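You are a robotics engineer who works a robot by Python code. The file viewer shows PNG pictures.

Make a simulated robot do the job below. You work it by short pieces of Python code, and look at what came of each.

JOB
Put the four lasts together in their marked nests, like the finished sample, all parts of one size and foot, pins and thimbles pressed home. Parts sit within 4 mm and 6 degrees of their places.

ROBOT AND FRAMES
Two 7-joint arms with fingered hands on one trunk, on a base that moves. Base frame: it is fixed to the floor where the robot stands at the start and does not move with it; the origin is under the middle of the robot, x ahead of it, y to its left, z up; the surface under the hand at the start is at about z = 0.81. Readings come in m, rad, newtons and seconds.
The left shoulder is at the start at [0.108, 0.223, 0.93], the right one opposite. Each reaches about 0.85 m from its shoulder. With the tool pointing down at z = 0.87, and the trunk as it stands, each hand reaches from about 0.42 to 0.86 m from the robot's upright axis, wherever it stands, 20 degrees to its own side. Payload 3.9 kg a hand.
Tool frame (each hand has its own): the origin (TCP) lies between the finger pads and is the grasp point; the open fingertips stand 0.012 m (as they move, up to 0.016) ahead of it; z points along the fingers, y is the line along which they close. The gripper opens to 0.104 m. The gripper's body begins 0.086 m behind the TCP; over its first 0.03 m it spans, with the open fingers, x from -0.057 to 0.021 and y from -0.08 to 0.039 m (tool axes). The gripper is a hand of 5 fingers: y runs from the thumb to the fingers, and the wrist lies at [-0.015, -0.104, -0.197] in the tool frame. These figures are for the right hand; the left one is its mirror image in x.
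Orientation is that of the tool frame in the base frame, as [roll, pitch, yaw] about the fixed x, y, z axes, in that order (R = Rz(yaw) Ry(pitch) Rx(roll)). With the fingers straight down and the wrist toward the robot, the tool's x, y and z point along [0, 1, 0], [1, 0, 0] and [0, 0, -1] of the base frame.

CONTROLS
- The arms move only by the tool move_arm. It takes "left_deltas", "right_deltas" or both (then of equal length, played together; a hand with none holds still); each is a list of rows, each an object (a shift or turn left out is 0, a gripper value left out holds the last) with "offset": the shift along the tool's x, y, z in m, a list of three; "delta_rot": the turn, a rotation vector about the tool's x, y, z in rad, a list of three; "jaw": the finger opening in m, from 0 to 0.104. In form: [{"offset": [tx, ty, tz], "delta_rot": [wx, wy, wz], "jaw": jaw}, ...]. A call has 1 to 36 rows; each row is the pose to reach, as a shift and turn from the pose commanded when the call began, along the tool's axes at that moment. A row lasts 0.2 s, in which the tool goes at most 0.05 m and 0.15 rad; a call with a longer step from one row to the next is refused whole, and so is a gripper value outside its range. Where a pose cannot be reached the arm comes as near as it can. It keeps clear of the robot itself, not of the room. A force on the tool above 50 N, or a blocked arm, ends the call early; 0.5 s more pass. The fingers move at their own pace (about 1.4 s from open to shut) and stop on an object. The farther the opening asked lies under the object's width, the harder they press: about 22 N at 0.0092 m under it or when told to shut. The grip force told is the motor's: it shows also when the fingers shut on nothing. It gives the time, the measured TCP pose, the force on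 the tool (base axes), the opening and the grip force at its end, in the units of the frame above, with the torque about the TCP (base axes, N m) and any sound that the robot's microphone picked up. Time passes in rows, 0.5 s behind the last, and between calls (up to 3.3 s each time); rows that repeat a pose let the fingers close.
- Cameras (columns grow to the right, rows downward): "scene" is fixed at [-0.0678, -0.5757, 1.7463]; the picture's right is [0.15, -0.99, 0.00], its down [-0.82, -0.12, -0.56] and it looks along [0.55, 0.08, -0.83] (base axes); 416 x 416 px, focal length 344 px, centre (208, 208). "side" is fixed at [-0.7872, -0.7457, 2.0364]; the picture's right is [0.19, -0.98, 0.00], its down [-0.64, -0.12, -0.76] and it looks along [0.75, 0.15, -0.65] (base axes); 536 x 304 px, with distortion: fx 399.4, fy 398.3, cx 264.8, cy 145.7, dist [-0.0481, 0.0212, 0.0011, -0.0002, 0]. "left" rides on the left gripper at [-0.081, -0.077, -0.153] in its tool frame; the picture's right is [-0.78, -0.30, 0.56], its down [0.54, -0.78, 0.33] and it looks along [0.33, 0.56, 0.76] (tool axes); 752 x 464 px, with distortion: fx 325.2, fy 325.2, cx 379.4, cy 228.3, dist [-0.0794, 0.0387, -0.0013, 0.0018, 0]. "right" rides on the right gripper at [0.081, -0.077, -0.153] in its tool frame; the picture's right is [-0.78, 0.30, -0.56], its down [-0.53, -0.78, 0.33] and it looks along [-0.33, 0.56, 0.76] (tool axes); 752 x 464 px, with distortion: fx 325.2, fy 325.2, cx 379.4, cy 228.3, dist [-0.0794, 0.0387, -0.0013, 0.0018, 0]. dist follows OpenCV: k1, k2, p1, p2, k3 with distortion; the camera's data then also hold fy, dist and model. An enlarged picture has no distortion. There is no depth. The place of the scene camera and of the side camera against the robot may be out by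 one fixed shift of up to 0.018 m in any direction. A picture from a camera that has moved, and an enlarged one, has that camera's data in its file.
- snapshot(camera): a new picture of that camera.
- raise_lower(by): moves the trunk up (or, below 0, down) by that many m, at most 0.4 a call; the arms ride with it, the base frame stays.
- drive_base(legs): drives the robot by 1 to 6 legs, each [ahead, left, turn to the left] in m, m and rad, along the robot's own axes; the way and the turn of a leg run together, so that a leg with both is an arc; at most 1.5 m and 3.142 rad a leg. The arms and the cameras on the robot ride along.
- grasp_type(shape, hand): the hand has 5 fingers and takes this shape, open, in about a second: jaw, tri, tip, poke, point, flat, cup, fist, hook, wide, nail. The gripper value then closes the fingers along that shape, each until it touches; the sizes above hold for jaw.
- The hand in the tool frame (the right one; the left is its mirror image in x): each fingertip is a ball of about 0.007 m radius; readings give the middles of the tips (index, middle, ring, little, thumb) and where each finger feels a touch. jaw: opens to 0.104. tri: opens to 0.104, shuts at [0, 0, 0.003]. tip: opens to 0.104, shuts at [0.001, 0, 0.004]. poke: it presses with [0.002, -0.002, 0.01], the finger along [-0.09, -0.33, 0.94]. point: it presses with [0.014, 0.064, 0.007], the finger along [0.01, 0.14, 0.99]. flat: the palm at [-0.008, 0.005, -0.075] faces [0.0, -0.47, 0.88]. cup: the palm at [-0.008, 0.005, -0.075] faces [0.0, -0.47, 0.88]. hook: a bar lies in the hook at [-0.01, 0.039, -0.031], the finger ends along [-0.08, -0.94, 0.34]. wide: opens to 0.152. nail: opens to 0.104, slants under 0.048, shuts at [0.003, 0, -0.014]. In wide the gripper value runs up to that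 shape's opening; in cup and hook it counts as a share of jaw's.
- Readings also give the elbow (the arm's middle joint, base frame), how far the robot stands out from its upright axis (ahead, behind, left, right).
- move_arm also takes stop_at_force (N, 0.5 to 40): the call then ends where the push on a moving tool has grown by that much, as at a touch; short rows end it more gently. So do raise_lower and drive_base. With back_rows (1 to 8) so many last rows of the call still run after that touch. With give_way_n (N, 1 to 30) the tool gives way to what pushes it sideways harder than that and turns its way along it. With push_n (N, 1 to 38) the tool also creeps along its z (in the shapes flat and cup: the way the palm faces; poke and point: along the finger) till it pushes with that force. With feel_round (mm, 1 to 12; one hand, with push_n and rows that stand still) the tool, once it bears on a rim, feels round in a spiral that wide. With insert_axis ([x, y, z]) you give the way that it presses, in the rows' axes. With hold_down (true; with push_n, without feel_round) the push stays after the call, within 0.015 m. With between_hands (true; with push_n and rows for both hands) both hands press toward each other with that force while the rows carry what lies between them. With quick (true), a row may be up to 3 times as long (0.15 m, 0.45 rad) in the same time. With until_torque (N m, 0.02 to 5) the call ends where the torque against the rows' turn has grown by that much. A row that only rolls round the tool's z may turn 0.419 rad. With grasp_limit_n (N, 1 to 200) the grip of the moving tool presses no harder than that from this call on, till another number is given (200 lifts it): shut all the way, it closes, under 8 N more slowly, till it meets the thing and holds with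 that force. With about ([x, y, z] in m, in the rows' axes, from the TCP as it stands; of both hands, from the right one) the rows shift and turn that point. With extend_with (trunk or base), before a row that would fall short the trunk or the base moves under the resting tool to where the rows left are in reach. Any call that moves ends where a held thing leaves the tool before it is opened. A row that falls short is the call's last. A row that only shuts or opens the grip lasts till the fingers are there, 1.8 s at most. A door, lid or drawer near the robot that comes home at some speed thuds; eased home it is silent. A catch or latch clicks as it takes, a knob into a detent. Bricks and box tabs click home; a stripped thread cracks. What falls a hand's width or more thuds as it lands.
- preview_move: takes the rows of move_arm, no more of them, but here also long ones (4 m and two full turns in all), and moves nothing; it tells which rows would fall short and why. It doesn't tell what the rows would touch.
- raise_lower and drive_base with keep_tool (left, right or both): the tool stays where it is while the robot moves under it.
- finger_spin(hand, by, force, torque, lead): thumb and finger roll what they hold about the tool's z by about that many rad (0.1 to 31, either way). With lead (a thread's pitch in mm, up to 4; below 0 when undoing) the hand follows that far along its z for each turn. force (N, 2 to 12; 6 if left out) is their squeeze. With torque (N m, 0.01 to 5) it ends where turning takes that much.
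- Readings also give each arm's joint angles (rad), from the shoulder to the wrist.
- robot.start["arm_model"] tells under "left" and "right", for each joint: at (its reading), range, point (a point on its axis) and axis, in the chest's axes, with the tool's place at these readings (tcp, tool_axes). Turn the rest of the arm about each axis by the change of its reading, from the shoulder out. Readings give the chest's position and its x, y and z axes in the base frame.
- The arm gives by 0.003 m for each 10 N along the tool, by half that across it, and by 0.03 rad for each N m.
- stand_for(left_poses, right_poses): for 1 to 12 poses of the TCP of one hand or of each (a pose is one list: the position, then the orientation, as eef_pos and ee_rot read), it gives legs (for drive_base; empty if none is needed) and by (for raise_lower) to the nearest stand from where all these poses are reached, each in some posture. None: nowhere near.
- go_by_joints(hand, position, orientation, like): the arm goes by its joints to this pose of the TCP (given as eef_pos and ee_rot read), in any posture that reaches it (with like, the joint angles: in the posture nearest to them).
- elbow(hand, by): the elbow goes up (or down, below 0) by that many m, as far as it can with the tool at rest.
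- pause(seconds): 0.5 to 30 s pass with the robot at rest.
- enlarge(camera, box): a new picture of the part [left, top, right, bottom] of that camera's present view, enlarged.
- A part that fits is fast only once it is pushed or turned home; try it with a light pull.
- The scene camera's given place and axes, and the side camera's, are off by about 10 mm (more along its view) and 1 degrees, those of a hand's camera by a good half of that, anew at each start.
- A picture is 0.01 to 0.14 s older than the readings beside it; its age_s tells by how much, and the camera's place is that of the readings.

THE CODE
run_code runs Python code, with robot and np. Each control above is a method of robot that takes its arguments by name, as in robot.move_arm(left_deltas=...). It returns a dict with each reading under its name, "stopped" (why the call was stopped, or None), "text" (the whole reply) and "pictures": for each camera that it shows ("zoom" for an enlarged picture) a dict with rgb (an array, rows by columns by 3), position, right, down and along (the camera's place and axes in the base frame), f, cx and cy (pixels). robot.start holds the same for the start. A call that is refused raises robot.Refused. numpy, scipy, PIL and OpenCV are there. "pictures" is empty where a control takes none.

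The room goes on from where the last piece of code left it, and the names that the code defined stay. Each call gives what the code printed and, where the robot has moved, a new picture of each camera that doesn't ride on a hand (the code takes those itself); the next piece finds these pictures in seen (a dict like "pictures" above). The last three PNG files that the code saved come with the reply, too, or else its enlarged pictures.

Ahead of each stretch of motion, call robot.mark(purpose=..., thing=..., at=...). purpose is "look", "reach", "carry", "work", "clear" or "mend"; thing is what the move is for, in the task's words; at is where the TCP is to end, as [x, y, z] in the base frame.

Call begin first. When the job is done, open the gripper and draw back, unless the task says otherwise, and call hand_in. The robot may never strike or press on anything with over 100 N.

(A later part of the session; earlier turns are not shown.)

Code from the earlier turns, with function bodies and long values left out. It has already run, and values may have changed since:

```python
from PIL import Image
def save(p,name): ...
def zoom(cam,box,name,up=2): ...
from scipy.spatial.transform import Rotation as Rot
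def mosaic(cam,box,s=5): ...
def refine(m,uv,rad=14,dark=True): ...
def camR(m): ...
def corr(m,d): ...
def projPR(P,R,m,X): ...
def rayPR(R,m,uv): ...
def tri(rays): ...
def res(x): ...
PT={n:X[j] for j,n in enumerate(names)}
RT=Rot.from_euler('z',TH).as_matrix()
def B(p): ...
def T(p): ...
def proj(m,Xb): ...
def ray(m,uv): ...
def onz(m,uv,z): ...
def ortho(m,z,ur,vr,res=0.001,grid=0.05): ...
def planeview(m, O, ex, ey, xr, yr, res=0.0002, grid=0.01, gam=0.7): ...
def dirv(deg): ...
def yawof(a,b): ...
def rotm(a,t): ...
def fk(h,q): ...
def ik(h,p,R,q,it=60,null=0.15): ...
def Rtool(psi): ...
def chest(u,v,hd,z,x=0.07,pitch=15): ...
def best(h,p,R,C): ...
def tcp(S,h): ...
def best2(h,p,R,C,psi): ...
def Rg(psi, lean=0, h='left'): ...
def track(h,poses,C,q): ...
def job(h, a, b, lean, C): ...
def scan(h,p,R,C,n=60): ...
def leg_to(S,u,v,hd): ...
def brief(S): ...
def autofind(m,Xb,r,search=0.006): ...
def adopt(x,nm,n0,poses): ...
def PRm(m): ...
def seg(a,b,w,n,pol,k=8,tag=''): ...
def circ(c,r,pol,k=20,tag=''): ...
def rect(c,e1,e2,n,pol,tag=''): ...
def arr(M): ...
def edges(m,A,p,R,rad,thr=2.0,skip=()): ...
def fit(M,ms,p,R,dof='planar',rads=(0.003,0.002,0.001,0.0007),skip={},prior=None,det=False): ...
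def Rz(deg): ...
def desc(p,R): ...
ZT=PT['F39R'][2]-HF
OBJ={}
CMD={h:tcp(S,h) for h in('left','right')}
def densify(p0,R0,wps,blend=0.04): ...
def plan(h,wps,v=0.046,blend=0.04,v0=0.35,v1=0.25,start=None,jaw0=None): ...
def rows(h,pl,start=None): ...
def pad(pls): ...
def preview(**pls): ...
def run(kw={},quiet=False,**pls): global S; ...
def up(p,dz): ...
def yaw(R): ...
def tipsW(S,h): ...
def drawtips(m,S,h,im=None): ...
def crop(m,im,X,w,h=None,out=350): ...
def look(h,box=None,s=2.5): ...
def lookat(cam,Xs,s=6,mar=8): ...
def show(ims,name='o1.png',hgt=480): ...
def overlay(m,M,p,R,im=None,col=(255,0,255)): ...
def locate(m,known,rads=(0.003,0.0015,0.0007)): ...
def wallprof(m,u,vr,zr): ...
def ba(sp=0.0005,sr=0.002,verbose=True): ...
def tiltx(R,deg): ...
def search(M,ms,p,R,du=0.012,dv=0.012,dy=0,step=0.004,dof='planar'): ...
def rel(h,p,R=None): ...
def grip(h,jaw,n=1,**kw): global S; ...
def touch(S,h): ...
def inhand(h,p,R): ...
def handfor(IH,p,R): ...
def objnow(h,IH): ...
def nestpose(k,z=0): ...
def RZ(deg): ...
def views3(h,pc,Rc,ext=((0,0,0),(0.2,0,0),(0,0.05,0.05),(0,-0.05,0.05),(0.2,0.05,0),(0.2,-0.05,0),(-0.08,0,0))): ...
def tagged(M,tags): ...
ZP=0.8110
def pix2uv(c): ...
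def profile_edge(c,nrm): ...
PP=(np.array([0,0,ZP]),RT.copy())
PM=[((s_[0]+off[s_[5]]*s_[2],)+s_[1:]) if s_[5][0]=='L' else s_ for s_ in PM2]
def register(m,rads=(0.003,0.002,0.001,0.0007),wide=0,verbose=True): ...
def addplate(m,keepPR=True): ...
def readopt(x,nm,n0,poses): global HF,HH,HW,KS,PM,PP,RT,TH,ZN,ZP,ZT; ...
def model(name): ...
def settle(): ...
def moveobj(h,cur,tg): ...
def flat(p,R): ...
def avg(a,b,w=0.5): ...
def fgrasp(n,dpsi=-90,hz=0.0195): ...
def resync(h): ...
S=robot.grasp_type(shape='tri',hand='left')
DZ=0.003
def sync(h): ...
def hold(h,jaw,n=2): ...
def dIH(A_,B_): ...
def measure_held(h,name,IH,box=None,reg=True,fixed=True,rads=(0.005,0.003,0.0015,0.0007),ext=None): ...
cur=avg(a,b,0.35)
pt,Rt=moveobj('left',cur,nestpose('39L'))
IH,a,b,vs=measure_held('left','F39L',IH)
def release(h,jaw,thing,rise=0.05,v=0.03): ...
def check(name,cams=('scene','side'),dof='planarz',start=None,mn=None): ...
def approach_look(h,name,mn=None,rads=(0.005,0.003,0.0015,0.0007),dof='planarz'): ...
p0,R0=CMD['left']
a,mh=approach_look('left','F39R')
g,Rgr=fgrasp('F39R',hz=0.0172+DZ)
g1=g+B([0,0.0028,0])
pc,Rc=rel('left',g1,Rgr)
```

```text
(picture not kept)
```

```python
pc,Rc=rel('left',g+B([0.0005,0.002,0]),Rgr); p2=pc+B([0,-0.002,0])
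run(quiet=True,left=plan('left',[(pc,Rc,0.092)],v=0.015)+[(pc,Rc,0.092),(p2,Rc,0.055),(p2,Rc,0.055),(p2,Rc,0.055)]); brief(S); touch(S,'left')
M=model('F39R'); settle(); mh=look('left',[200,150,560,400],2.5)
a=fit(M,[mh],*OBJ['F39R'],'full',(0.008,0.005,0.003,0.0015,0.0007)); print(desc(*a[:2]),a[2])
ok=(not S['stopped']) and S['left_gripper_force']>18 and a[2][0][0]>45
IH=inhand('left',*a[:2]); IH0=inhand('left',np.r_[a[0][:2],ZT],Rz(yaw(a[1])))
if ok:
    pt,Rt=handfor(IH0,*nestpose('39R',0.001)); p0,R0=CMD['left']
    robot.mark(purpose='carry',thing='forepart 39 R',at=pt.tolist())
    run(left=plan('left',[(np.r_[p0[:2],0.912],R0,None,0.025),(np.r_[pt[:2],0.912],Rt,None,0.025),(up(pt,0.018),Rt,None)],v=0.036,v0=0.2)); touch(S,'left')
    IH,a,b,vs=measure_held('left','F39R',IH); print('goal',desc(*nestpose('39R')))
```

```text
t 75.3 stopped None base [0.349 0.131] -17.1 chest z 1.1371
  left [0.6859 0.3878 0.818 ] psi -92.3 z [ 0.001  0.003 -1.   ] w 0.0745 gf 21.8 F [-0.2  1.5  1.2] M [ 0.1   0.01 -0.02] q [ 1.18  1.78 -1.63  2.18  2.04 -0.78 -1.28] el [0.5  0.66 1.16]
  right [ 0.5914 -0.4198  1.2371] psi -16.9 z [ 0.004 -0.001 -1.   ] w 0.1039 gf 0.0 F [ 0.2  0.2 -0.9] M [-0.02 -0.02 -0.02] q [ 0.2   2.02  0.42  1.6   1.96 -1.42  0.2 ] el [ 0.23 -0.37  1.29]
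  > left_mean force: [0.09, 0.12, 0.26]
  > left_touch: [[-0.0083, 0.0389, 0.0052], [0.0087, 0.0401, 0.004], -, -, [0.0003, -0.0395, 0.004]]
  > right_mean force: [-0.17, -0.31, -0.1]
  > left joints allow a turn about the tool's z of: [2.967, -0.524]
left w 0.0745 gf 21.8 tips [[-0.0086, 0.0432, 0.0035], [0.0089, 0.0434, 0.0038], [0.0248, -0.0072, -0.0599], [0.0363, -0.0077, -0.0644], [0.0002, -0.0438, 0.0033]]
[0.6111 0.3902 0.7977] yaw -1.97 pitch -0.55 roll 0.04 [(51, 59)]
left rows 14 err mm [ 2.5  1.4 -0.3] mrad [-4.2  6.   1.6]
t 79.2 stopped None base [0.349 0.131] -17.1 chest z 1.1367
  left [0.7875 0.1487 0.8467] psi -90.3 z [-0.005 -0.002 -1.   ] w 0.075 gf 21.6 F [-0.2  0.6 -5.2] M [-0.02  0.01  0.01] q [ 1.27  1.   -1.4   1.98  1.56 -0.9  -0.39] el [0.7  0.54 1.07]
  right [ 0.5931 -0.4211  1.2361] psi -16.9 z [ 0.003  0.001 -1.   ] w 0.1039 gf 0.1 F [-0.7  0.  -0.6] M [-0.05  0.    0.  ] q [ 0.2   2.02  0.42  1.6   1.96 -1.42  0.2 ] el [ 0.23 -0.37  1.28]
  > left_touch: [[-0.0086, 0.0387, 0.0048], [0.0092, 0.0399, 0.0049], -, -, [0.0002, -0.04, 0.0032]]
  > left joints allow a turn about the tool's z of: [2.967, -2.793]
left w 0.075 gf 21.6 tips [[-0.0086, 0.0432, 0.0035], [0.0081, 0.0434, 0.0035], [0.0241, -0.0038, -0.0643], [0.0367, -0.0065, -0.0702], [0.0002, -0.0438, 0.0033]]
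 slip d mm [0.5 0.3 1.3] rot deg [-0.25  2.02 -0.69] [(53, 61)]
 reg [(105, 115)] tcp true-read mm [-0.9  0.3 -1.9] mrad [-5.   2.7  2.7]
 hand  [0.7116 0.1489 0.8266] yaw -0.46 pitch 1.96 roll -0.75
 fixed [0.7083 0.1449 0.8351] yaw -0.49 pitch 2.85 roll -0.77 [(48, 49), (9, 13)]
goal [0.7101 0.1471 0.8079] yaw 0.00 pitch 0.00 roll 0.00
at 79 s; pictures: scene, side, o1.png
```

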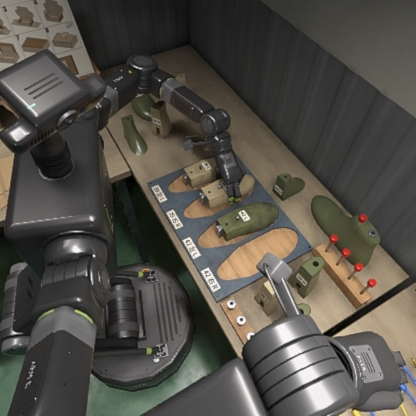

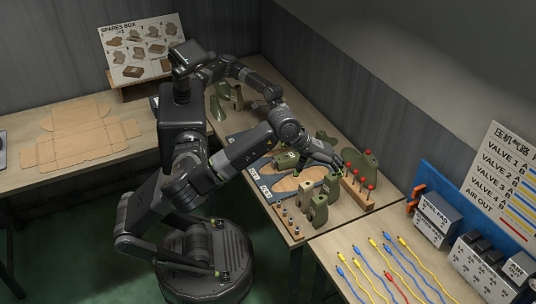

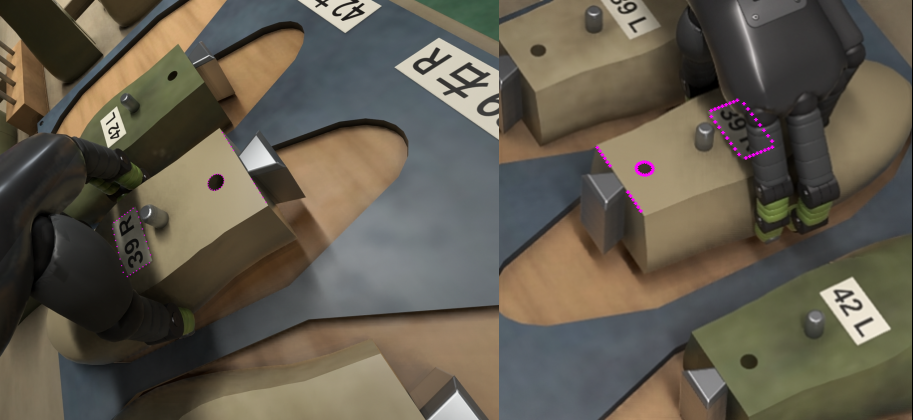

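```python
def measure_held(h,name,IH,box=None,reg=True,fixed=True,rads=(0.005,0.003,0.0015,0.0007),hgt=420):
    M=model(name); settle(); pe,Re=objnow(h,IH)
    mh=look(h,box or ([200,0,752,464] if h=='left' else [0,0,552,464]),2.5)
    a=fit(M,[mh],pe,Re,'full',rads); IHn=inhand(h,*a[:2]); print(' slip',dIH(IH,IHn),a[2])
    if reg: register(mh,wide=0.004); a=(mh['tcpW'][0]+mh['tcpW'][1]@IHn[0],mh['tcpW'][1]@IHn[1])
    print(' hand ',desc(*a[:2])); b=None; ms=md=None
    if fixed:
        Xs=arr(M)[0]@a[1].T+a[0]; ms,md=lookat('scene',Xs,mar=16),lookat('side',Xs,mar=12)
        b=fit(M,[mh,ms,md],*a[:2],'full',(0.002,0.0015,0.0007),prior=(0.002,0.01)); print(' joint',desc(*b[:2]),b[2]); b=b[:2]
    show([overlay(mh,M,*a[:2])]+([overlay(ms,M,*b)] if fixed else []),hgt=hgt)
    return IHn,a[:2],b,(mh,ms,md)
b=fit(M,list(vs),*a,'full',(0.002,0.0015,0.0007),prior=(0.002,0.01)); print(desc(*b[:2]),b[2])
cur=avg(a,b[:2]); pt,Rt=moveobj('left',cur,nestpose('39R'))
run(dict(stop_at_force=8),left=plan('left',[(up(pt,0.009),Rt,None),(up(pt,-0.002),Rt,None)],v=0.012,blend=0.002)); touch(S,'left')
IH,a,b,vs=measure_held('left','F39R',IH,hgt=300)
```

```text
[0.7111 0.1499 0.8278] yaw -0.89 pitch 2.58 roll -0.52 [(51, 61), (48, 49), (5, 11)]
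left rows 3 err mm [1.7 0.3 1.8] mrad [1.1 3.7 1.3]
t 80.4 stopped None base [0.349 0.131] -17.1 chest z 1.1371
  left [0.7847 0.1459 0.8304] psi -89.6 z [ 0.037  0.015 -0.999] w 0.0738 gf 22.3 F [-0.1 -0.1 -5.2] M [0.   0.04 0.05] q [ 1.26  0.99 -1.45  2.01  1.45 -0.86 -0.32] el [0.7  0.53 1.06]
  right [ 0.5932 -0.4213  1.236 ] psi -16.9 z [ 0.003  0.001 -1.   ] w 0.1039 gf 0.0 F [-0.6 -0.3 -1.4] M [-0.01 -0.01  0.01] q [ 0.2   2.02  0.42  1.6   1.96 -1.42  0.2 ] el [ 0.23 -0.37  1.28]
  > left_touch: [[-0.0085, 0.0394, 0.0053], [0.0087, 0.0401, 0.0044], -, -, [0.001, -0.0388, 0.0047]]
  > left joints allow a turn about the tool's z of: [2.967, -2.793]
left w 0.0738 gf 22.3 tips [[-0.0086, 0.0432, 0.0035], [0.0089, 0.0441, 0.0037], [0.0241, -0.0038, -0.0643], [0.0367, -0.0065, -0.0702], [0.0002, -0.0438, 0.0033]]
 slip d mm [ 0.1 -0.  -0.2] rot deg [ 0.1  -0.24  0.47] [(55, 61)]
 reg [(87, 102)] tcp true-read mm [-1.7  0.8 -1.7] mrad [-5.8  4.4  1.6]
 hand  [0.7089 0.1456 0.8074] yaw 0.61 pitch -0.58 roll 0.24
 joint [0.7084 0.1463 0.8083] yaw 0.26 pitch -0.04 roll 0.30 [(56, 61), (46, 46), (5, 15)]
at 80 s; pictures: scene, side, o1.png
```

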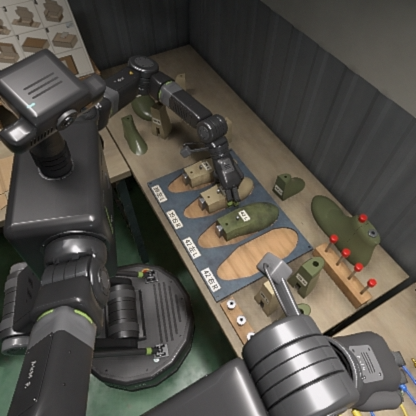

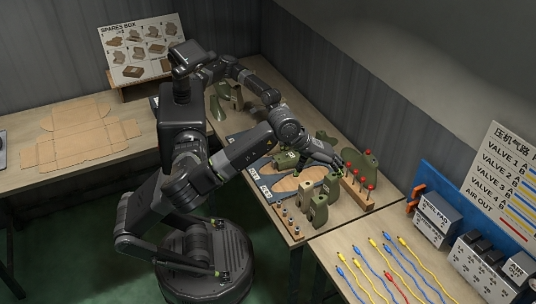

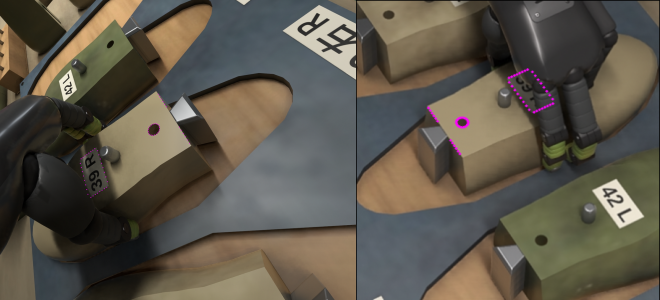

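```python
p0,R0=CMD['left']; p1=p0+B([0.0016,0.0008,-0.0018])
run(quiet=True,left=[(p1,R0,None)]); print(T(S['left_wrist_force']))
release('left',0.086,'forepart 39 R',0.05); brief(S); sync('left')
OBJ['F39R'],_=check('F39R',start=nestpose('39R'))
g,Rgr=fgrasp('F42R',hz=0.0172+DZ); psi=yaw(OBJ['F42R'][1])-90+360; print(T(g),psi)
p0,R0=CMD['left']
def sweep(pts,psis,jaw=None,bl=0.05): return [(B(p),Rtool(a),jaw,bl) for p,a in zip(pts,psis)]
q=T(p0); gq=T(g)
wps=sweep([(q[0],q[1]+0.02,0.96),(0.83,0.38,0.99),(0.81,0.62,0.99),(gq[0],gq[1],0.97),(gq[0],gq[1],0.89)],[-75,10,110,psi,psi],0.104)
pl=plan('left',wps); r=preview(left=pl)
Image.fromarray(np.zeros((8,8,3),np.uint8)).save('o1.png')
```

```text
[-0.7683 -0.6706 -2.7   ]
t 83.7 stopped None base [0.349 0.131] -17.1 chest z 1.1371
  left [0.787  0.1445 0.8773] psi -89.6 z [ 0.037  0.014 -0.999] w 0.087 gf 0.0 F [ 1.   0.9 -0.4] M [-0.    0.01  0.01] q [ 1.33  1.   -1.39  2.04  1.53 -0.96 -0.3 ] el [0.7  0.54 1.08]
  right [ 0.5927 -0.4213  1.2362] psi -16.9 z [ 0.003  0.001 -1.   ] w 0.1039 gf 0.0 F [-0.5  0.1  0. ] M [-0.02  0.02  0.01] q [ 0.2   2.02  0.42  1.6   1.96 -1.42  0.2 ] el [ 0.23 -0.37  1.28]
  > left joints allow a turn about the tool's z of: [2.967, -2.793]
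F39R [0.7101 0.1486 0.8071] yaw -0.24 pitch 0.00 roll 0.00 [(62, 63), (13, 19)]
[0.7345 0.7288 0.8184] 176.91792338030717
preview {'left': 38} left hand would fall short: row 23, 24, 25, 26, 27, 28, 29, 30, 31, 32, 33, 34, 35, 36 (row 23: joint 3, 6 at its end (1 is at the shoulder); short by 0.008 m and 2.147 rad; another posture of the arm reaches the last pose; with extend_with the robot looks for a place from which the rows are in reach)
left fingertips at the last pose, as now bent (base frame): [[1.005, -0.089, 0.886], [0.991, -0.1, 0.886], [1.01, -0.156, 0.945], [1.001, -0.163, 0.952], [1.055, -0.178, 0.887]]
at 84 s; pictures: scene, side, o1.png
```

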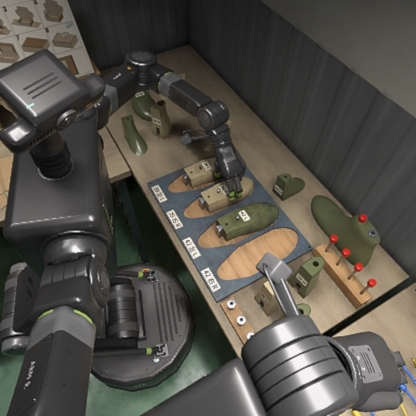

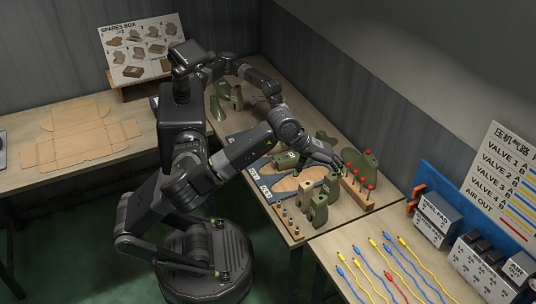

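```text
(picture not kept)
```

```python
def pv(h,pts,psis,short=True):
    pl=[(B(p),Rtool(a),None) for p,a in zip(pts,psis)]
    r=robot.preview_move(**{h+'_deltas':rows(h,pl)}); t=r['text'].split('\n')[0]; return t[:230]
G0=(gq[0],gq[1]); N=(0.788,-0.083)
for name,pts,psis in [
 ('rot at end',[(q[0],q[1],0.97),(0.78,0.45,0.99),(*G0,0.97),(*G0,0.97),(*G0,0.97),(*G0,0.95),(*G0,0.82)],[-85,-50,0,60,120,psi,psi]),
 ('rot far',[(q[0],q[1],0.97),(0.8,0.45,0.99),(0.76,0.72,0.97),(0.76,0.76,0.97),(0.74,0.76,0.97),(*G0,0.95),(*G0,0.82)],[-85,-20,60,100,140,psi,psi]),
 ('rot near',[(q[0],q[1],0.97),(0.75,0.45,0.99),(0.66,0.70,0.97),(0.62,0.76,0.97),(0.66,0.76,0.97),(*G0,0.95),(*G0,0.82)],[-85,-20,40,90,140,psi,psi]),
 ('low',[(q[0],q[1],0.97),(0.78,0.45,0.97),(*G0,0.93),(*G0,0.9),(*G0,0.89),(*G0,0.88),(*G0,0.82)],[-85,-20,50,100,140,psi,psi]),
 ('short way',[(q[0],q[1],0.97),(0.78,0.45,0.97),(*G0,0.93),(*G0,0.9),(*G0,0.82)],[-90,-120,-150,psi,psi]),
 ]:
    print(name,pv('left',pts,psis))
Image.fromarray(np.zeros((8,8,3),np.uint8)).save('o1.png')
```

```text
rot at end left hand would fall short: row 5, 6, 7 (row 5: joint 6, 7 at its end (1 is at the shoulder); short by 0.001 m and 1.588 rad; another posture of the arm reaches the last pose; with extend_with the robot looks for a place from whic
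rot far left hand would fall short: row 4, 5, 6, 7 (row 4: joint 6, 7 at its end (1 is at the shoulder); short by 0.017 m and 2.199 rad; another posture of the arm reaches the last pose; with extend_with the robot looks for a place from w
rot near left hand would fall short: row 5, 6, 7 (row 5: joint 6, 7 at its end (1 is at the shoulder); short by 0.01 m and 1.309 rad; another posture of the arm reaches the last pose; with extend_with the robot looks for a place from which
low left hand would fall short: row 4, 5, 6, 7 (row 4: joint 6, 7 at its end (1 is at the shoulder); short by 0.01 m and 1.868 rad; another posture of the arm reaches the last pose; with extend_with the robot looks for a place from wh
short way left hand would fall short: row 4, 5 (row 4: joint 6, 7 at its end (1 is at the shoulder); short by 0.029 m and 0.576 rad; another posture of the arm reaches the last pose; with extend_with the robot looks for a place from which t
at 84 s; pictures: scene, side, o1.png
```

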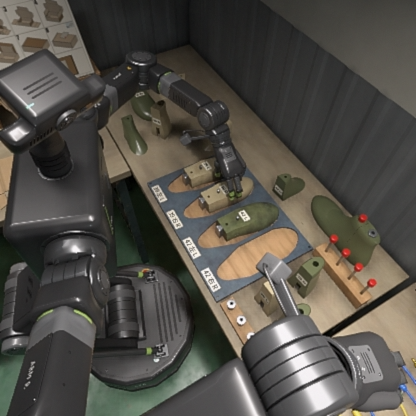

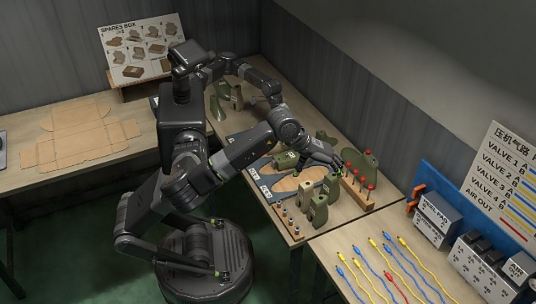

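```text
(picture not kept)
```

```python
def wristang(h,p,psi,zs,sw,base=(0.349,0.131,-17.1),xs=0.025):
    """S-R-S estimate: J4, |J6|, J7 for swivel sw (deg above horizontal-out); table frame"""
    sg=1 if h=='left' else -1; a=np.radians(base[2]); f0=np.array([np.cos(a),np.sin(a),0]); l0=np.array([-np.sin(a),np.cos(a),0])
    sh=np.array([base[0],base[1],zs])+xs*f0+sg*0.223*l0
    Rt=RT.T@Rtool(psi); w=np.array(p)+Rt@[sg*0.015,-0.104,-0.197]; hx=Rt@[0,0.602,0.798]
    d=w-sh; L=np.linalg.norm(d); n=d/L; a1,a2=0.328,0.300
    if L>a1+a2-0.004: return None
    x=(a1*a1-a2*a2+L*L)/(2*L); r=np.sqrt(a1*a1-x*x); o=sg*np.cross([0,0,1],n); o/=np.linalg.norm(o); u_=sg*np.cross(n,o)
    el=sh+x*n+r*(np.cos(np.radians(sw))*o+np.sin(np.radians(sw))*u_); f=(w-el)/a2
    j6=np.arccos(f@hx); e=f-(f@hx)*hx; ref=Rt@[0,0.798,-0.602]
    j7=np.arctan2(sg*np.cross(ref,e)@hx,ref@e)
    return round(L,2),round(j6,2),round(j7,2),round(el[2],2)
print(wristang('left',(0.787,0.1445,0.8773),-89.6,1.137,-12))
cases=[('left','F42R',(0.7345,0.729,0.818),177),('left','F42Rup',(0.7345,0.729,0.90),177),('left','F42Rup2',(0.80,0.6,0.97),120),('left','H39R',(0.742,0.537,0.91),120),('left','H39Rup',(0.76,0.5,0.99),110),('left','WB',(0.93,0.39,0.86),93),('left','WBup',(0.93,0.39,0.97),93),('left','W42L',(0.63,0.565,0.86),-179),('left','W42Lup',(0.65,0.5,0.98),-160),('right','H42L',(0.72,-0.295,0.91),-89),('right','H42Lup',(0.72,-0.295,1.04),-80)]
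for h,n,p,ps in cases:
    print(n.ljust(8),' | '.join(' '.join(str(wristang(h,p,ps,zs,sw)).replace('np.float64','').replace('(','').replace(')','').replace(', ',' ') .ljust(22) for sw in (-10,25,50)) for zs in (1.137,1.23)))
Image.fromarray(np.zeros((8,8,3),np.uint8)).save('o1.png')
```

```text
(np.float64(0.38), np.float64(1.05), np.float64(-0.43), np.float64(1.05))
F42R     0.56 2.07 2.79 1.05    0.56 1.79 2.85 1.13    0.56 1.59 2.79 1.18    | 0.59 1.88 2.73 1.1     0.59 1.67 2.79 1.16    0.59 1.51 2.75 1.2    
F42Rup   0.55 2.22 2.8 1.09     0.55 1.91 2.84 1.18    0.55 1.7 2.77 1.23     | 0.56 2.05 2.78 1.14    0.56 1.77 2.84 1.22    0.56 1.58 2.79 1.26   
F42Rup2  0.43 2.26 2.36 1.11    0.43 1.82 2.5 1.25     0.43 1.49 2.46 1.33    | 0.44 2.12 2.41 1.16    0.44 1.7 2.59 1.29     0.44 1.37 2.6 1.37    
H39R     0.36 2.28 2.71 1.08    0.36 1.77 2.84 1.23    0.36 1.4 2.81 1.32     | 0.38 2.12 2.7 1.12     0.38 1.66 2.92 1.26    0.38 1.3 2.95 1.34    
H39Rup   0.35 2.39 2.65 1.12    0.35 1.87 2.7 1.27     0.35 1.5 2.63 1.36     | 0.35 2.25 2.66 1.16    0.35 1.75 2.82 1.31    0.35 1.37 2.82 1.4    
WB       0.49 2.03 2.32 1.06    0.49 1.67 2.49 1.18    0.49 1.39 2.49 1.24    | 0.51 1.86 2.34 1.11    0.51 1.55 2.53 1.21    0.51 1.29 2.56 1.27   
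WBup     0.49 2.2 2.25 1.12     0.49 1.82 2.39 1.24    0.49 1.53 2.36 1.31    | 0.49 2.06 2.31 1.16    0.49 1.7 2.48 1.28     0.49 1.41 2.48 1.35   
W42L     0.37 2.19 -2.69 1.05   0.37 1.69 -2.77 1.2    0.37 1.36 -2.92 1.28   | 0.4 2.05 -2.8 1.1      0.4 1.57 -2.77 1.23    0.4 1.23 -2.86 1.3    
W42Lup   0.37 2.16 -2.07 1.12   0.37 1.75 -2.42 1.27   0.37 1.52 -2.7 1.35    | 0.37 2.06 -2.19 1.16   0.37 1.59 -2.41 1.31   0.37 1.31 -2.65 1.39  
H42L     0.41 2.01 2.04 1.08    0.41 1.59 2.29 1.22    0.41 1.25 2.34 1.3     | 0.43 1.86 2.09 1.12    0.43 1.49 2.38 1.26    0.43 1.18 2.49 1.33   
H42Lup   0.41 2.1 1.81 1.15     0.41 1.65 1.98 1.29    0.41 1.3 1.98 1.37     | 0.39 1.99 1.89 1.19    0.39 1.55 2.13 1.34    0.39 1.2 2.19 1.42
at 84 s; pictures: o1.png
```

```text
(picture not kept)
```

```python
robot.mark(purpose='reach',thing='forepart 42 R',at=up(tcp(S,'left')[0],0.10).tolist())
S=robot.raise_lower(by=0.10,keep_tool='right'); brief(S); print(S['chest position'],S['chest axes'],S['trunk travel left (down, up)']); sync('left'); sync('right')
q=T(CMD['left'][0])
for name,pts,psis in [
 ('a',[(0.86,0.35,0.97),(0.88,0.55,0.96),(0.78,0.72,0.94),(*G0,0.92),(*G0,0.89),(*G0,0.82)],[-45,10,80,140,psi,psi]),
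 ('b',[(0.80,0.35,0.98),(0.80,0.55,0.98),(0.76,0.70,0.96),(*G0,0.92),(*G0,0.89),(*G0,0.82)],[-45,10,70,130,psi,psi]),
 ('c',[(0.86,0.35,0.97),(0.90,0.55,0.95),(0.84,0.68,0.92),(0.77,0.73,0.9),(*G0,0.88),(*G0,0.82)],[-30,40,100,145,psi,psi]),
 ]:
    print(name,pv('left',pts,psis))
Image.fromarray(np.zeros((8,8,3),np.uint8)).save('o1.png')
```

```text
t 85.8 stopped None base [0.349 0.131] -17.1 chest z 1.2382
  left [0.786  0.1455 0.976 ] psi -89.6 z [ 0.032  0.016 -0.999] w 0.087 gf 0.0 F [ 0.   0.4 -1.3] M [0.01 0.01 0.01] q [ 0.96  0.9  -0.99  1.97  1.44 -1.17 -0.37] el [0.68 0.52 1.12]
  right [ 0.5933 -0.4211  1.2364] psi -16.9 z [ 0.003  0.001 -1.   ] w 0.1039 gf 0.2 F [-0.   0.1  0.1] M [ 0.01  0.   -0.02] q [ 0.19  1.81  0.24  1.81  1.73 -1.3   0.3 ] el [ 0.21 -0.39  1.32]
[0.3075, -0.1713, 1.2382] [[0.3493, -0.937, -0.0069], [0.937, 0.3493, 0.0009], [0.0015, -0.0068, 1.0]] [-0.353, 0.039]
a every row is in reach
b every row is in reach
c left hand would fall short: row 3, 4, 5, 6 (row 3: joint 6, 7 at its end (1 is at the shoulder); short by 0.055 m and 1.955 rad; another posture of the arm reaches the last pose; with extend_with the robot looks for a place from w
at 86 s; pictures: scene, side, o1.png
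```

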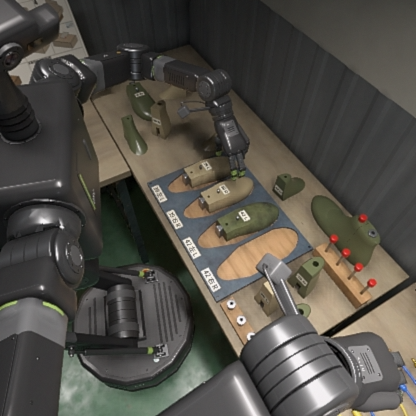

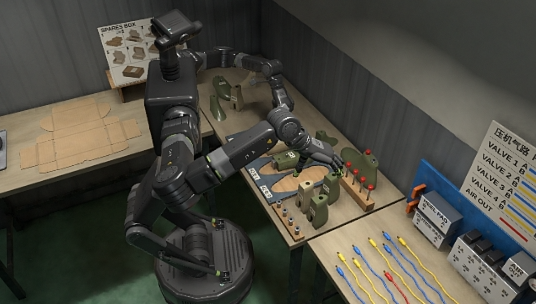

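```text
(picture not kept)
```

```python
there=[(0.80,0.35,0.98),(0.80,0.55,0.985),(0.76,0.70,0.96),(*G0,0.92),(*G0,0.89)]; tp=[-35,20,75,130,psi]
back=[(*G0,0.82),(*G0,0.89),(0.74,0.735,0.93),(0.78,0.70,0.97),(0.86,0.56,0.975),(0.85,0.3,0.96),(0.80,0.02,0.93),(*N,0.92),(*N,0.83)]; bp=[psi,psi,130,75,25,-25,-75,-90,-90]
print(pv('left',there+back,tp+bp))
pl=plan('left',sweep(there,tp,0.104),v=0.0485,v0=0.9,v1=0.6); r=preview(left=pl)
if 'every row' in r['text'] and len(pl)<=36:
    robot.mark(purpose='reach',thing='forepart 42 R',at=g.tolist())
    run(left=pl); a,mh=approach_look('left','F42R')
```

```text
left hand would fall short: row 12, 13, 14 (row 12: joint 1, 2 at its end (1 is at the shoulder); short by 0.082 m and 0.244 rad; another posture of the arm reaches the last pose; with extend_with the robot looks for a place from 
preview {'left': 34} every row is in reach
left fingertips at the last pose, as now bent (base frame): [[1.005, -0.091, 0.886], [0.99, -0.101, 0.886], [1.009, -0.157, 0.945], [1.001, -0.164, 0.952], [1.055, -0.179, 0.887]]
left rows 34 err mm [-0.4  2.4 -1.1] mrad [-0.4 -6.6  0.6]
t 93.1 stopped None base [0.349 0.131] -17.1 chest z 1.2381
  left [0.7341 0.7311 0.8889] psi 177.0 z [ 0.007 -0.    -1.   ] w 0.0971 gf 0.0 F [ 0.2 -0.5 -0.1] M [-0.02  0.01 -0.01] q [ 0.73  1.45 -1.14  1.01  1.57 -1.8   2.91] el [0.57 0.64 1.2 ]
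  right [ 0.5923 -0.4198  1.2383] psi -16.9 z [ 0.002 -0.001 -1.   ] w 0.1039 gf 0.1 F [ 0.2 -0.1  0. ] M [-0.01 -0.04  0.01] q [ 0.19  1.82  0.25  1.81  1.74 -1.3   0.3 ] el [ 0.21 -0.39  1.32]
  > left joints allow a turn about the tool's z of: [6.283, -0.175]
F42R hand [0.7383 0.8093 0.7982] yaw -93.07 pitch 0.00 roll 0.00 [(59, 64)] was [0.7389 0.8106 0.7982] yaw -93.08 pitch 0.00 roll 0.00
at 95 s; pictures: scene, side, o1.png
```

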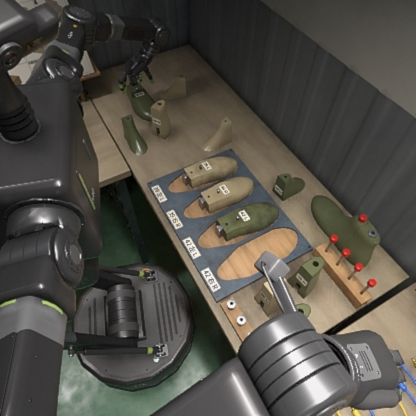

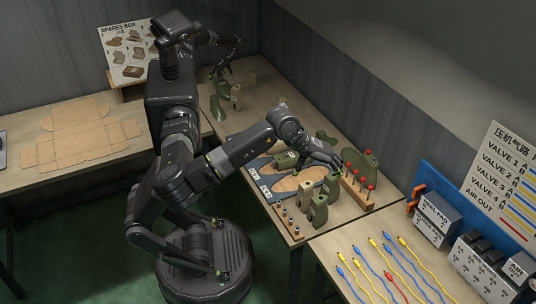

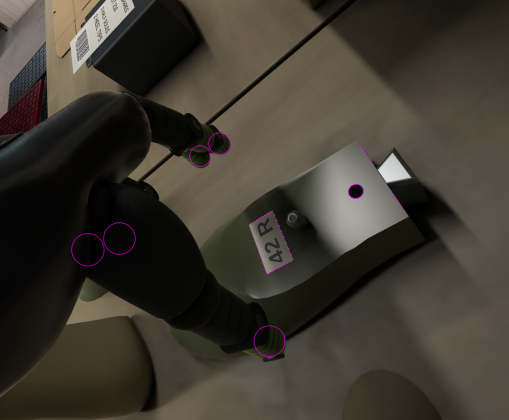

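```python
OBJ['F42R']=(np.r_[a[0][:2],ZT],a[1]); g,Rgr=fgrasp('F42R',hz=0.0172+DZ); gq=T(g); G0=(gq[0],gq[1]); print(gq)
cands={
'rev':([(*G0,0.89),(*G0,0.92),(0.76,0.70,0.96),(0.80,0.55,0.985),(0.80,0.35,0.98),(0.79,0.1,0.94)],[psi,130,75,20,-35,-80]),
'far':([(*G0,0.89),(0.76,0.735,0.92),(0.83,0.70,0.94),(0.90,0.58,0.95),(0.90,0.35,0.95),(0.83,0.1,0.93)],[psi,135,85,30,-25,-70]),
'far2':([(*G0,0.89),(0.77,0.72,0.925),(0.85,0.66,0.95),(0.91,0.54,0.95),(0.90,0.33,0.95),(0.83,0.1,0.93)],[psi,140,90,40,-20,-70]),
'far3':([(*G0,0.88),(0.75,0.74,0.91),(0.81,0.74,0.93),(0.90,0.64,0.95),(0.92,0.4,0.95),(0.85,0.12,0.93)],[psi,130,80,30,-20,-70]),
}
for n,(pts,ps) in cands.items():
    print(n,pv('left',[(*G0,0.82)]+pts+[(*N,0.92),(*N,0.83)],[psi]+ps+[-90,-90]))
Image.fromarray(np.zeros((8,8,3),np.uint8)).save('o1.png')
```

```text
[0.7339 0.7274 0.8181]
rev left hand would fall short: row 6, 7, 8, 9 (row 6: joint 2, 7 at its end (1 is at the shoulder); short by 0.113 m and 2.967 rad; another posture of the arm reaches the last pose; with extend_with the robot looks for a place from w
far left hand would fall short: row 6, 7, 8, 9 (row 6: joint 3, 7 at its end (1 is at the shoulder); short by 0.132 m and 3.054 rad; another posture of the arm reaches the last pose; with extend_with the robot looks for a place from w
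far2 left hand would fall short: row 6, 7, 8, 9 (row 6: joint 3, 7 at its end (1 is at the shoulder); short by 0.129 m and 3.194 rad; another posture of the arm reaches the last pose; with extend_with the robot looks for a place from w
far3 left hand would fall short: row 6, 7, 8, 9 (row 6: joint 3, 7 at its end (1 is at the shoulder); short by 0.126 m and 2.827 rad; another posture of the arm reaches the last pose; with extend_with the robot looks for a place from w
at 98 s; pictures: scene, side, o1.png
```

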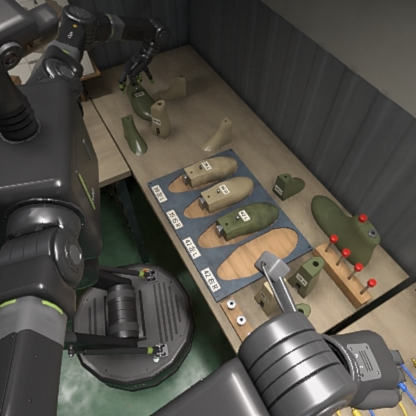

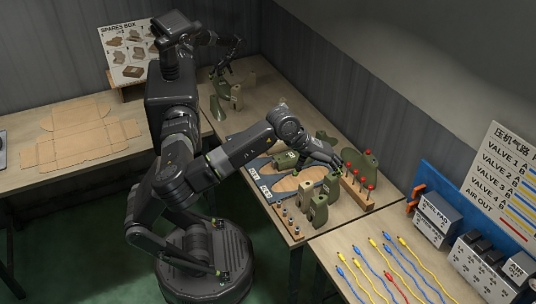

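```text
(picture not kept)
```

```python
def rows(h,pl,start=None):
    p0,R0=start or CMD[h]; out=[]; prev=np.zeros(3)
    for p,R,j in pl:
        r_=Rot.from_matrix(R0.T@R).as_rotvec(); n=np.linalg.norm(r_)
        if n>1e-6: r_=min([r_,r_*(1-2*np.pi/n)],key=lambda x:np.linalg.norm(x-prev))
        prev=r_; r={'offset':(R0.T@(p-p0)).tolist(),'delta_rot':r_.tolist()}
        if j is not None: r['jaw']=float(j)
        out.append(r)
    return out
for n,(pts,ps) in cands.items():
    print(n,pv('left',[(*G0,0.82)]+pts+[(*N,0.92),(*N,0.83)],[psi]+ps+[-90,-90]))
Image.fromarray(np.zeros((8,8,3),np.uint8)).save('o1.png')
```

```text
rev every row is in reach
far every row is in reach
far2 every row is in reach
far3 every row is in reach
at 100 s; pictures: scene, side, o1.png
```

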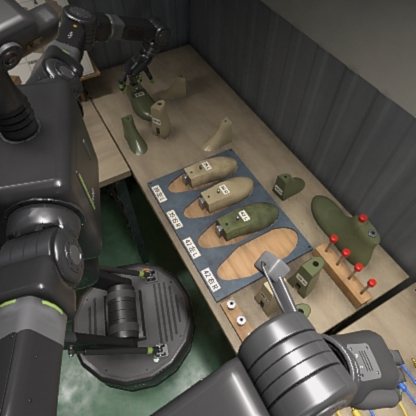

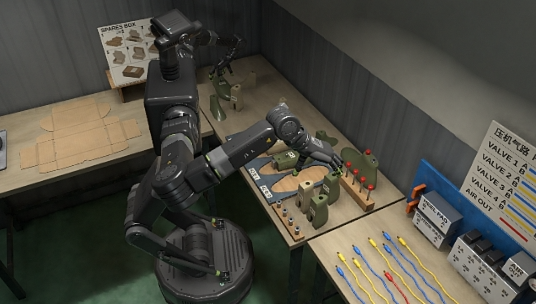

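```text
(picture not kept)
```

```python
sync('left'); touch(S,'left')
run(quiet=True,left=plan('left',[(up(g,0.04),Rgr,0.104),(g,Rgr,0.104)],v=0.028,blend=0.02)+[(g,Rgr,0.104),(g,Rgr,0.06),(g,Rgr,0.06),(g,Rgr,0.06)]); brief(S); touch(S,'left')
M=model('F42R'); settle(); mh=look('left',[200,150,560,400],2.5)
a=fit(M,[mh],*OBJ['F42R'],'full',(0.008,0.005,0.003,0.0015,0.0007)); print(desc(*a[:2]),a[2])
IH=inhand('left',*a[:2]); IH0=inhand('left',np.r_[a[0][:2],ZT],Rz(yaw(a[1])))
pt,Rt=handfor(IH0,*nestpose('42R',0.001)); p0,R0=CMD['left']; print(T(pt))
wps=[(up(p0,0.075),R0,None,0.02)]+sweep([(0.77,0.72,0.94),(0.85,0.66,0.965),(0.90,0.54,0.965),(0.89,0.33,0.96),(0.82,0.08,0.935)],[140,90,40,-20,-72])+[(up(pt,0.08),Rt,None,0.03),(up(pt,0.02),Rt,None)]
pl=plan('left',wps,v=0.046,v0=0.2); r=preview(left=pl)
show([overlay(mh,M,*a[:2])],hgt=300)
```

```text
left w 0.0971 gf 0.0 tips [[-0.0088, 0.0569, 0.0038], [0.008, 0.0589, 0.0044], [0.0242, -0.007, -0.0549], [0.036, -0.0077, -0.0621], [-0.0002, -0.0602, 0.0012]]
t 105.3 stopped None base [0.349 0.131] -17.1 chest z 1.2412
  left [0.7349 0.7255 0.8167] psi 177.0 z [-0.001 -0.002 -1.   ] w 0.0814 gf 22.0 F [1.7 0.9 0.7] M [ 0.   -0.06  0.  ] q [ 0.69  1.3  -1.22  0.83  1.58 -1.67  2.86] el [0.59 0.62 1.16]
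  right [ 0.5926 -0.42    1.2382] psi -16.9 z [ 0.002 -0.001 -1.   ] w 0.1039 gf 0.0 F [-0.3 -0.1  0.4] M [-0.01 -0.01  0.01] q [ 0.2   1.8   0.24  1.82  1.73 -1.3   0.3 ] el [ 0.21 -0.39  1.32]
  > left_mean force: [0.53, -0.51, 0.17]
  > left_touch: [[-0.0076, 0.0431, 0.0057], [0.0092, 0.0434, 0.0043], -, -, [0.0013, -0.0416, 0.0041]]
  > right_mean force: [-0.03, 0.01, 0.1]
  > left joints allow a turn about the tool's z of: [2.793, -0.349]
left w 0.0814 gf 22.0 tips [[-0.0088, 0.0469, 0.004], [0.0078, 0.0494, 0.004], [0.0249, -0.0061, -0.0648], [0.0365, -0.0069, -0.0688], [0.0001, -0.0469, 0.0027]]
[0.7377 0.808  0.7961] yaw -93.13 pitch -0.46 roll -0.17 [(51, 59)]
[ 0.7881 -0.0811  0.8277]
preview {'left': 41} every row is in reach
left fingertips at the last pose, as now bent (base frame): [[0.372, -0.697, 0.846], [0.381, -0.712, 0.846], [0.436, -0.691, 0.914], [0.443, -0.7, 0.919], [0.452, -0.647, 0.847]]
at 105 s; pictures: scene, side, o1.png
```

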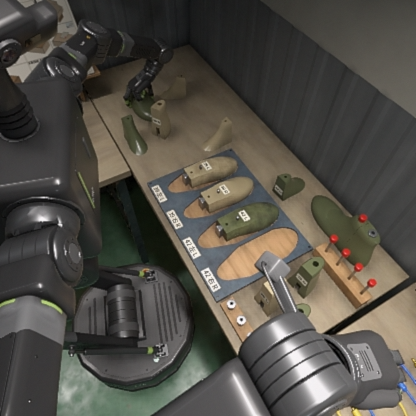

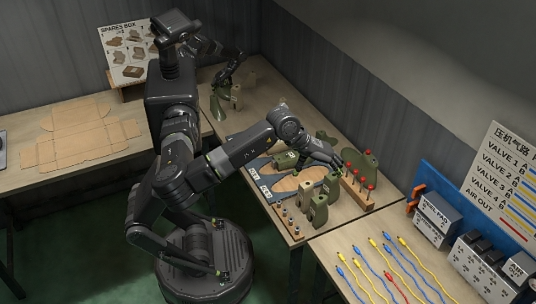

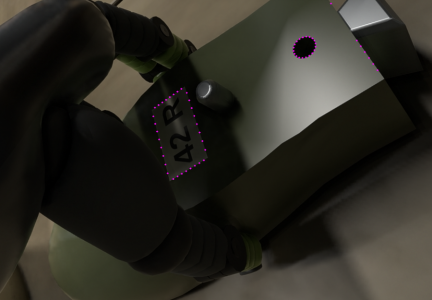

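```python
robot.mark(purpose='carry',thing='forepart 42 R',at=pt.tolist())
run(left=plan('left',[(up(p0,0.035),R0,None)],v=0.02,v0=0.3,v1=1))
def quick_ih(h,name,IH):
    M=model(name); box=[230,130,560,400] if h=='left' else [192,130,522,400]
    z=robot.enlarge(camera=h,box=box)['pictures']['zoom']; z['cam']=h; z['tcp']=tcp(S,h)
    a=fit(M,[z],*objnow(h,IH),'full',(0.008,0.005,0.003,0.0015,0.0007)); n=inhand(h,*a[:2]); print(' slip',dIH(IH,n),a[2]); return n,z
IHn,z=quick_ih('left','F42R',IH)
if not S['stopped'] and abs(S['left_wrist_torque'][0])+abs(S['left_wrist_torque'][1])<0.1 and Rot.from_matrix(IH[1].T@IHn[1]).magnitude()<0.05:
    pl=plan('left',wps[:-1]+[(up(pt,0.03),Rt,None)],v=0.0485,v0=0.6,v1=0.4); print(len(pl))
    run(left=pl); touch(S,'left')
    IH,a,b,vs=measure_held('left','F42R',IHn); print('goal',desc(*nestpose('42R')))
```

```text
left rows 3 err mm [ 0.2 -2.4  1.1] mrad [-2.9  2.8 -1.6]
t 107.1 stopped None base [0.349 0.131] -17.1 chest z 1.2412
  left [0.7342 0.725  0.8542] psi 176.8 z [-0.003 -0.003 -1.   ] w 0.0814 gf 22.6 F [-0.6 -0.5 -6.1] M [ 0.02 -0.02  0.  ] q [ 0.71  1.38 -1.19  0.95  1.58 -1.73  2.91] el [0.58 0.63 1.19]
  right [ 0.5935 -0.4175  1.2365] psi -16.9 z [ 0.002 -0.001 -1.   ] w 0.1039 gf 0.0 F [-1.1 -0.9 -0.3] M [ 0.    0.   -0.02] q [ 0.2   1.8   0.24  1.82  1.73 -1.3   0.3 ] el [ 0.21 -0.39  1.32]
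  > left_touch: [[-0.0084, 0.0428, 0.005], [0.0087, 0.0441, 0.0054], -, -, [0.0008, -0.0425, 0.0038]]
  > left joints allow a turn about the tool's z of: [6.283, -0.175]
 slip d mm [0.3 0.2 0.4] rot deg [-0.07  1.   -0.12] [(64, 64)]
37
left rows 37 err mm [-0.3 -2.4  0.7] mrad [-3.   1.   0.6]
t 116.6 stopped None base [0.349 0.131] -17.1 chest z 1.2385
  left [ 0.7879 -0.0835  0.8584] psi -89.9 z [ 0.001 -0.004 -1.   ] w 0.0813 gf 21.9 F [ 0.3 -0.2 -5.4] M [ 0.01  0.01 -0.02] q [ 1.07  0.24 -1.37  1.32  1.25 -0.88 -0.3 ] el [0.72 0.31 1.08]
  right [ 0.5936 -0.4215  1.2365] psi -16.9 z [ 0.002  0.    -1.   ] w 0.1039 gf 0.0 F [-0.  -0.2  1. ] M [-0.01 -0.03 -0.03] q [ 0.19  1.82  0.24  1.82  1.74 -1.3   0.3 ] el [ 0.21 -0.39  1.33]
  > left_touch: [[-0.0089, 0.0428, 0.0055], [0.0089, 0.0449, 0.005], -, -, [0.0008, -0.0399, 0.0042]]
  > left joints allow a turn about the tool's z of: [1.047, -2.269]
left w 0.0813 gf 21.9 tips [[-0.0093, 0.0486, 0.0038], [0.0091, 0.0489, 0.0037], [0.0249, -0.0047, -0.0664], [0.0366, -0.0057, -0.0712], [-0.0001, -0.0452, 0.0024]]
 slip d mm [0.1 0.2 1.1] rot deg [ 0.34  0.7  -0.16] [(54, 64)]
 reg [(38, 50)] tcp true-read mm [-3.5  5.9 -2.4] mrad [-82.2  -4.5   4.8]
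 hand  [ 0.7019 -0.0814  0.8361] yaw -0.08 pitch 1.03 roll -4.79
 joint [ 0.7019 -0.0814  0.8361] yaw -0.06 pitch 1.00 roll -4.80 [(54, 64), (7, 16), (7, 19)]
goal [ 0.7056 -0.0828  0.8079] yaw 0.00 pitch 0.00 roll 0.00
at 117 s; pictures: scene, side, o1.png
```

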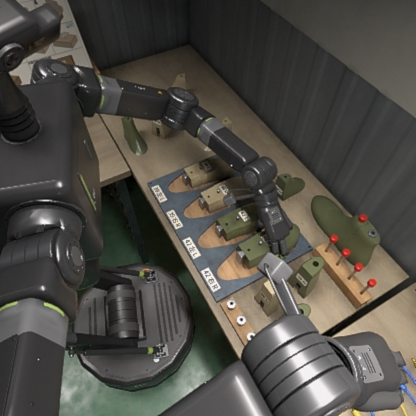

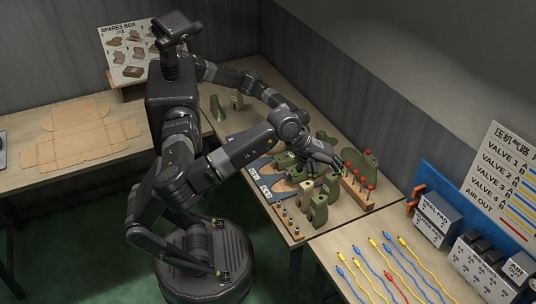

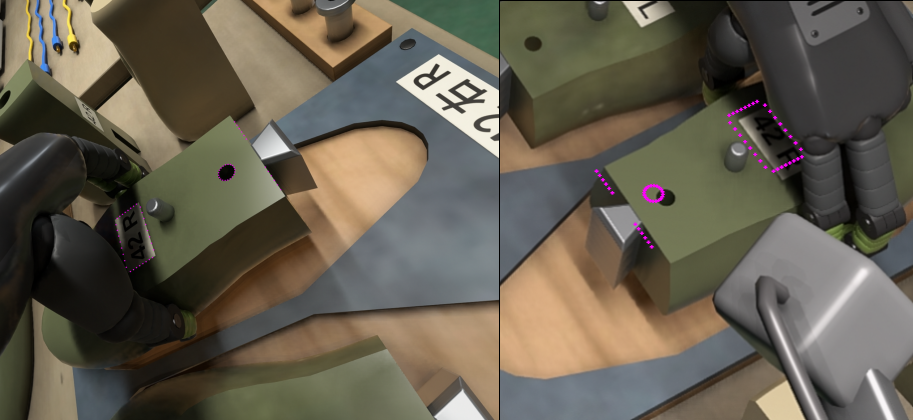

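```python
def fit(M,ms,p,R,dof='planar',rads=(0.003,0.002,0.001,0.0007),skip={},prior=None,det=False,pivot=None,sig=0.00025):
    A=arr(M); c=A[0].mean(0) if pivot is None else R.T@(pivot-p)
    free={'planar':[0,1,5],'planarz':[0,1,2,5],'full':[0,1,2,3,4,5],'xyz':[0,1,2]}[dof]; p00,R00=p.copy(),R.copy(); sp_,sr_=prior or (0.01,0.1)
    def ap(x):
        d=np.zeros(6); d[free]=x; Q=Rot.from_rotvec(d[3:]).as_matrix(); return p+R@c+d[:3]-Q@R@c,Q@R
    for rad in rads:
        E=[edges(m,A,p,R,rad,skip=skip.get(j,())) for j,m in enumerate(ms)]
        pk=[(np.array([a[0] for a in e],int),np.array([a[1] for a in e]).reshape(-1,2),np.array([a[2] for a in e]).reshape(-1,2),PRm(m)) for m,e in zip(ms,E)]
        ks=[np.linalg.norm(A[0][I]@R.T+p-pr[0],axis=1)/m['f'] for m,(I,_,_,pr) in zip(ms,pk)]
        def rs(x):
            pp,RR=ap(x); return [((projPR(*pr,m,A[0][I]@RR.T+pp)-uv)*nn).sum(1)*k for m,(I,uv,nn,pr),k in zip(ms,pk,ks)]
        def pri(x):
            pp,RR=ap(x); return np.r_[((pp+RR@c)-(p00+R00@c))/sp_,Rot.from_matrix(RR@R00.T).as_rotvec()/sr_]
        x=np.zeros(len(free)); sg=np.concatenate([np.maximum(sig,0.6*k) for k in ks])
        for it in range(7):
            r=np.concatenate(rs(x)); q=pri(x); cs=np.maximum(sg,rad*0.8*0.6**it); w=1/np.sqrt(1+(r/cs)**2)/sg
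            J=np.array([np.r_[w*(np.concatenate(rs(x+1e-6*e))-r),pri(x+1e-6*e)-q]/1e-6 for e in np.eye(len(free))]).T
            x=x-np.linalg.lstsq(J,np.r_[w*r,q],rcond=None)[0]
        r=rs(x); p,R=ap(x)
    info=[(int((np.abs(a)<np.maximum(0.0003,k)).sum()),len(a)) for a,k in zip(r,ks)]
    if det:
        for m,(I,_,_,_),a in zip(ms,pk,r):
            tg=A[5][I]
            if len(I): print('    ',m['cam'],{str(t):round(float(np.median(a[tg==t])*1000),2) for t in sorted(set(tg))})
    return p,R,info
def register(m,rads=(0.003,0.002,0.001,0.0007),wide=0,verbose=True,Mx=None):
    m.pop('PR',None); P,Rc=PRm(m); pt=m['tcp'][0]
    c=[fit(Mx or PM,[m],PP[0]+B(d),PP[1],'full',rads,prior=(0.0015,0.003),pivot=pt) for d in ([[0,0,0]]+([[0.002,0,0],[-0.002,0,0],[0,0.002,0],[0,-0.002,0]] if wide else []))]
    p,R,info=max(c,key=lambda o:o[2][0][0]); Q=PP[1]@R.T
    m['PR']=(PP[0]+Q@(P-p),Q@Rc); m['tcpW']=(PP[0]+Q@(pt-p),Q@m['tcp'][1])
    if verbose: print(' reg',info,'tcp true-read mm',np.round(T(m['tcpW'][0]-pt)*1000,1),'mrad',np.round(T(Rot.from_matrix(Q).as_rotvec())*1000,1))
    return m
PM+=circ([*T(PT['sc4'])[:2],0.0003],0.004,-1,10,'scr') if False else []
IH,a,b,vs=measure_held('left','F42R',IH); print('goal',desc(*nestpose('42R')))
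show([overlay(vs[0],PM,*PP,overlay(vs[0],M,*a)),overlay(vs[1],M,*b)],hgt=520)
```

```text
slip d mm [-0.2  0.  -0. ] rot deg [-0.06  0.28 -0.2 ] [(62, 64)]
 reg [(37, 44)] tcp true-read mm [-1.5  1.  -1.9] mrad [-3.5  6.2 -1.9]
 hand  [ 0.7035 -0.0839  0.8377] yaw -0.58 pitch 1.94 roll -0.35
 joint [ 0.7039 -0.0829  0.8388] yaw -0.30 pitch 1.63 roll 0.20 [(44, 50), (54, 54), (42, 47)]
goal [ 0.7056 -0.0828  0.8079] yaw 0.00 pitch 0.00 roll 0.00
at 117 s; pictures: o1.png
```

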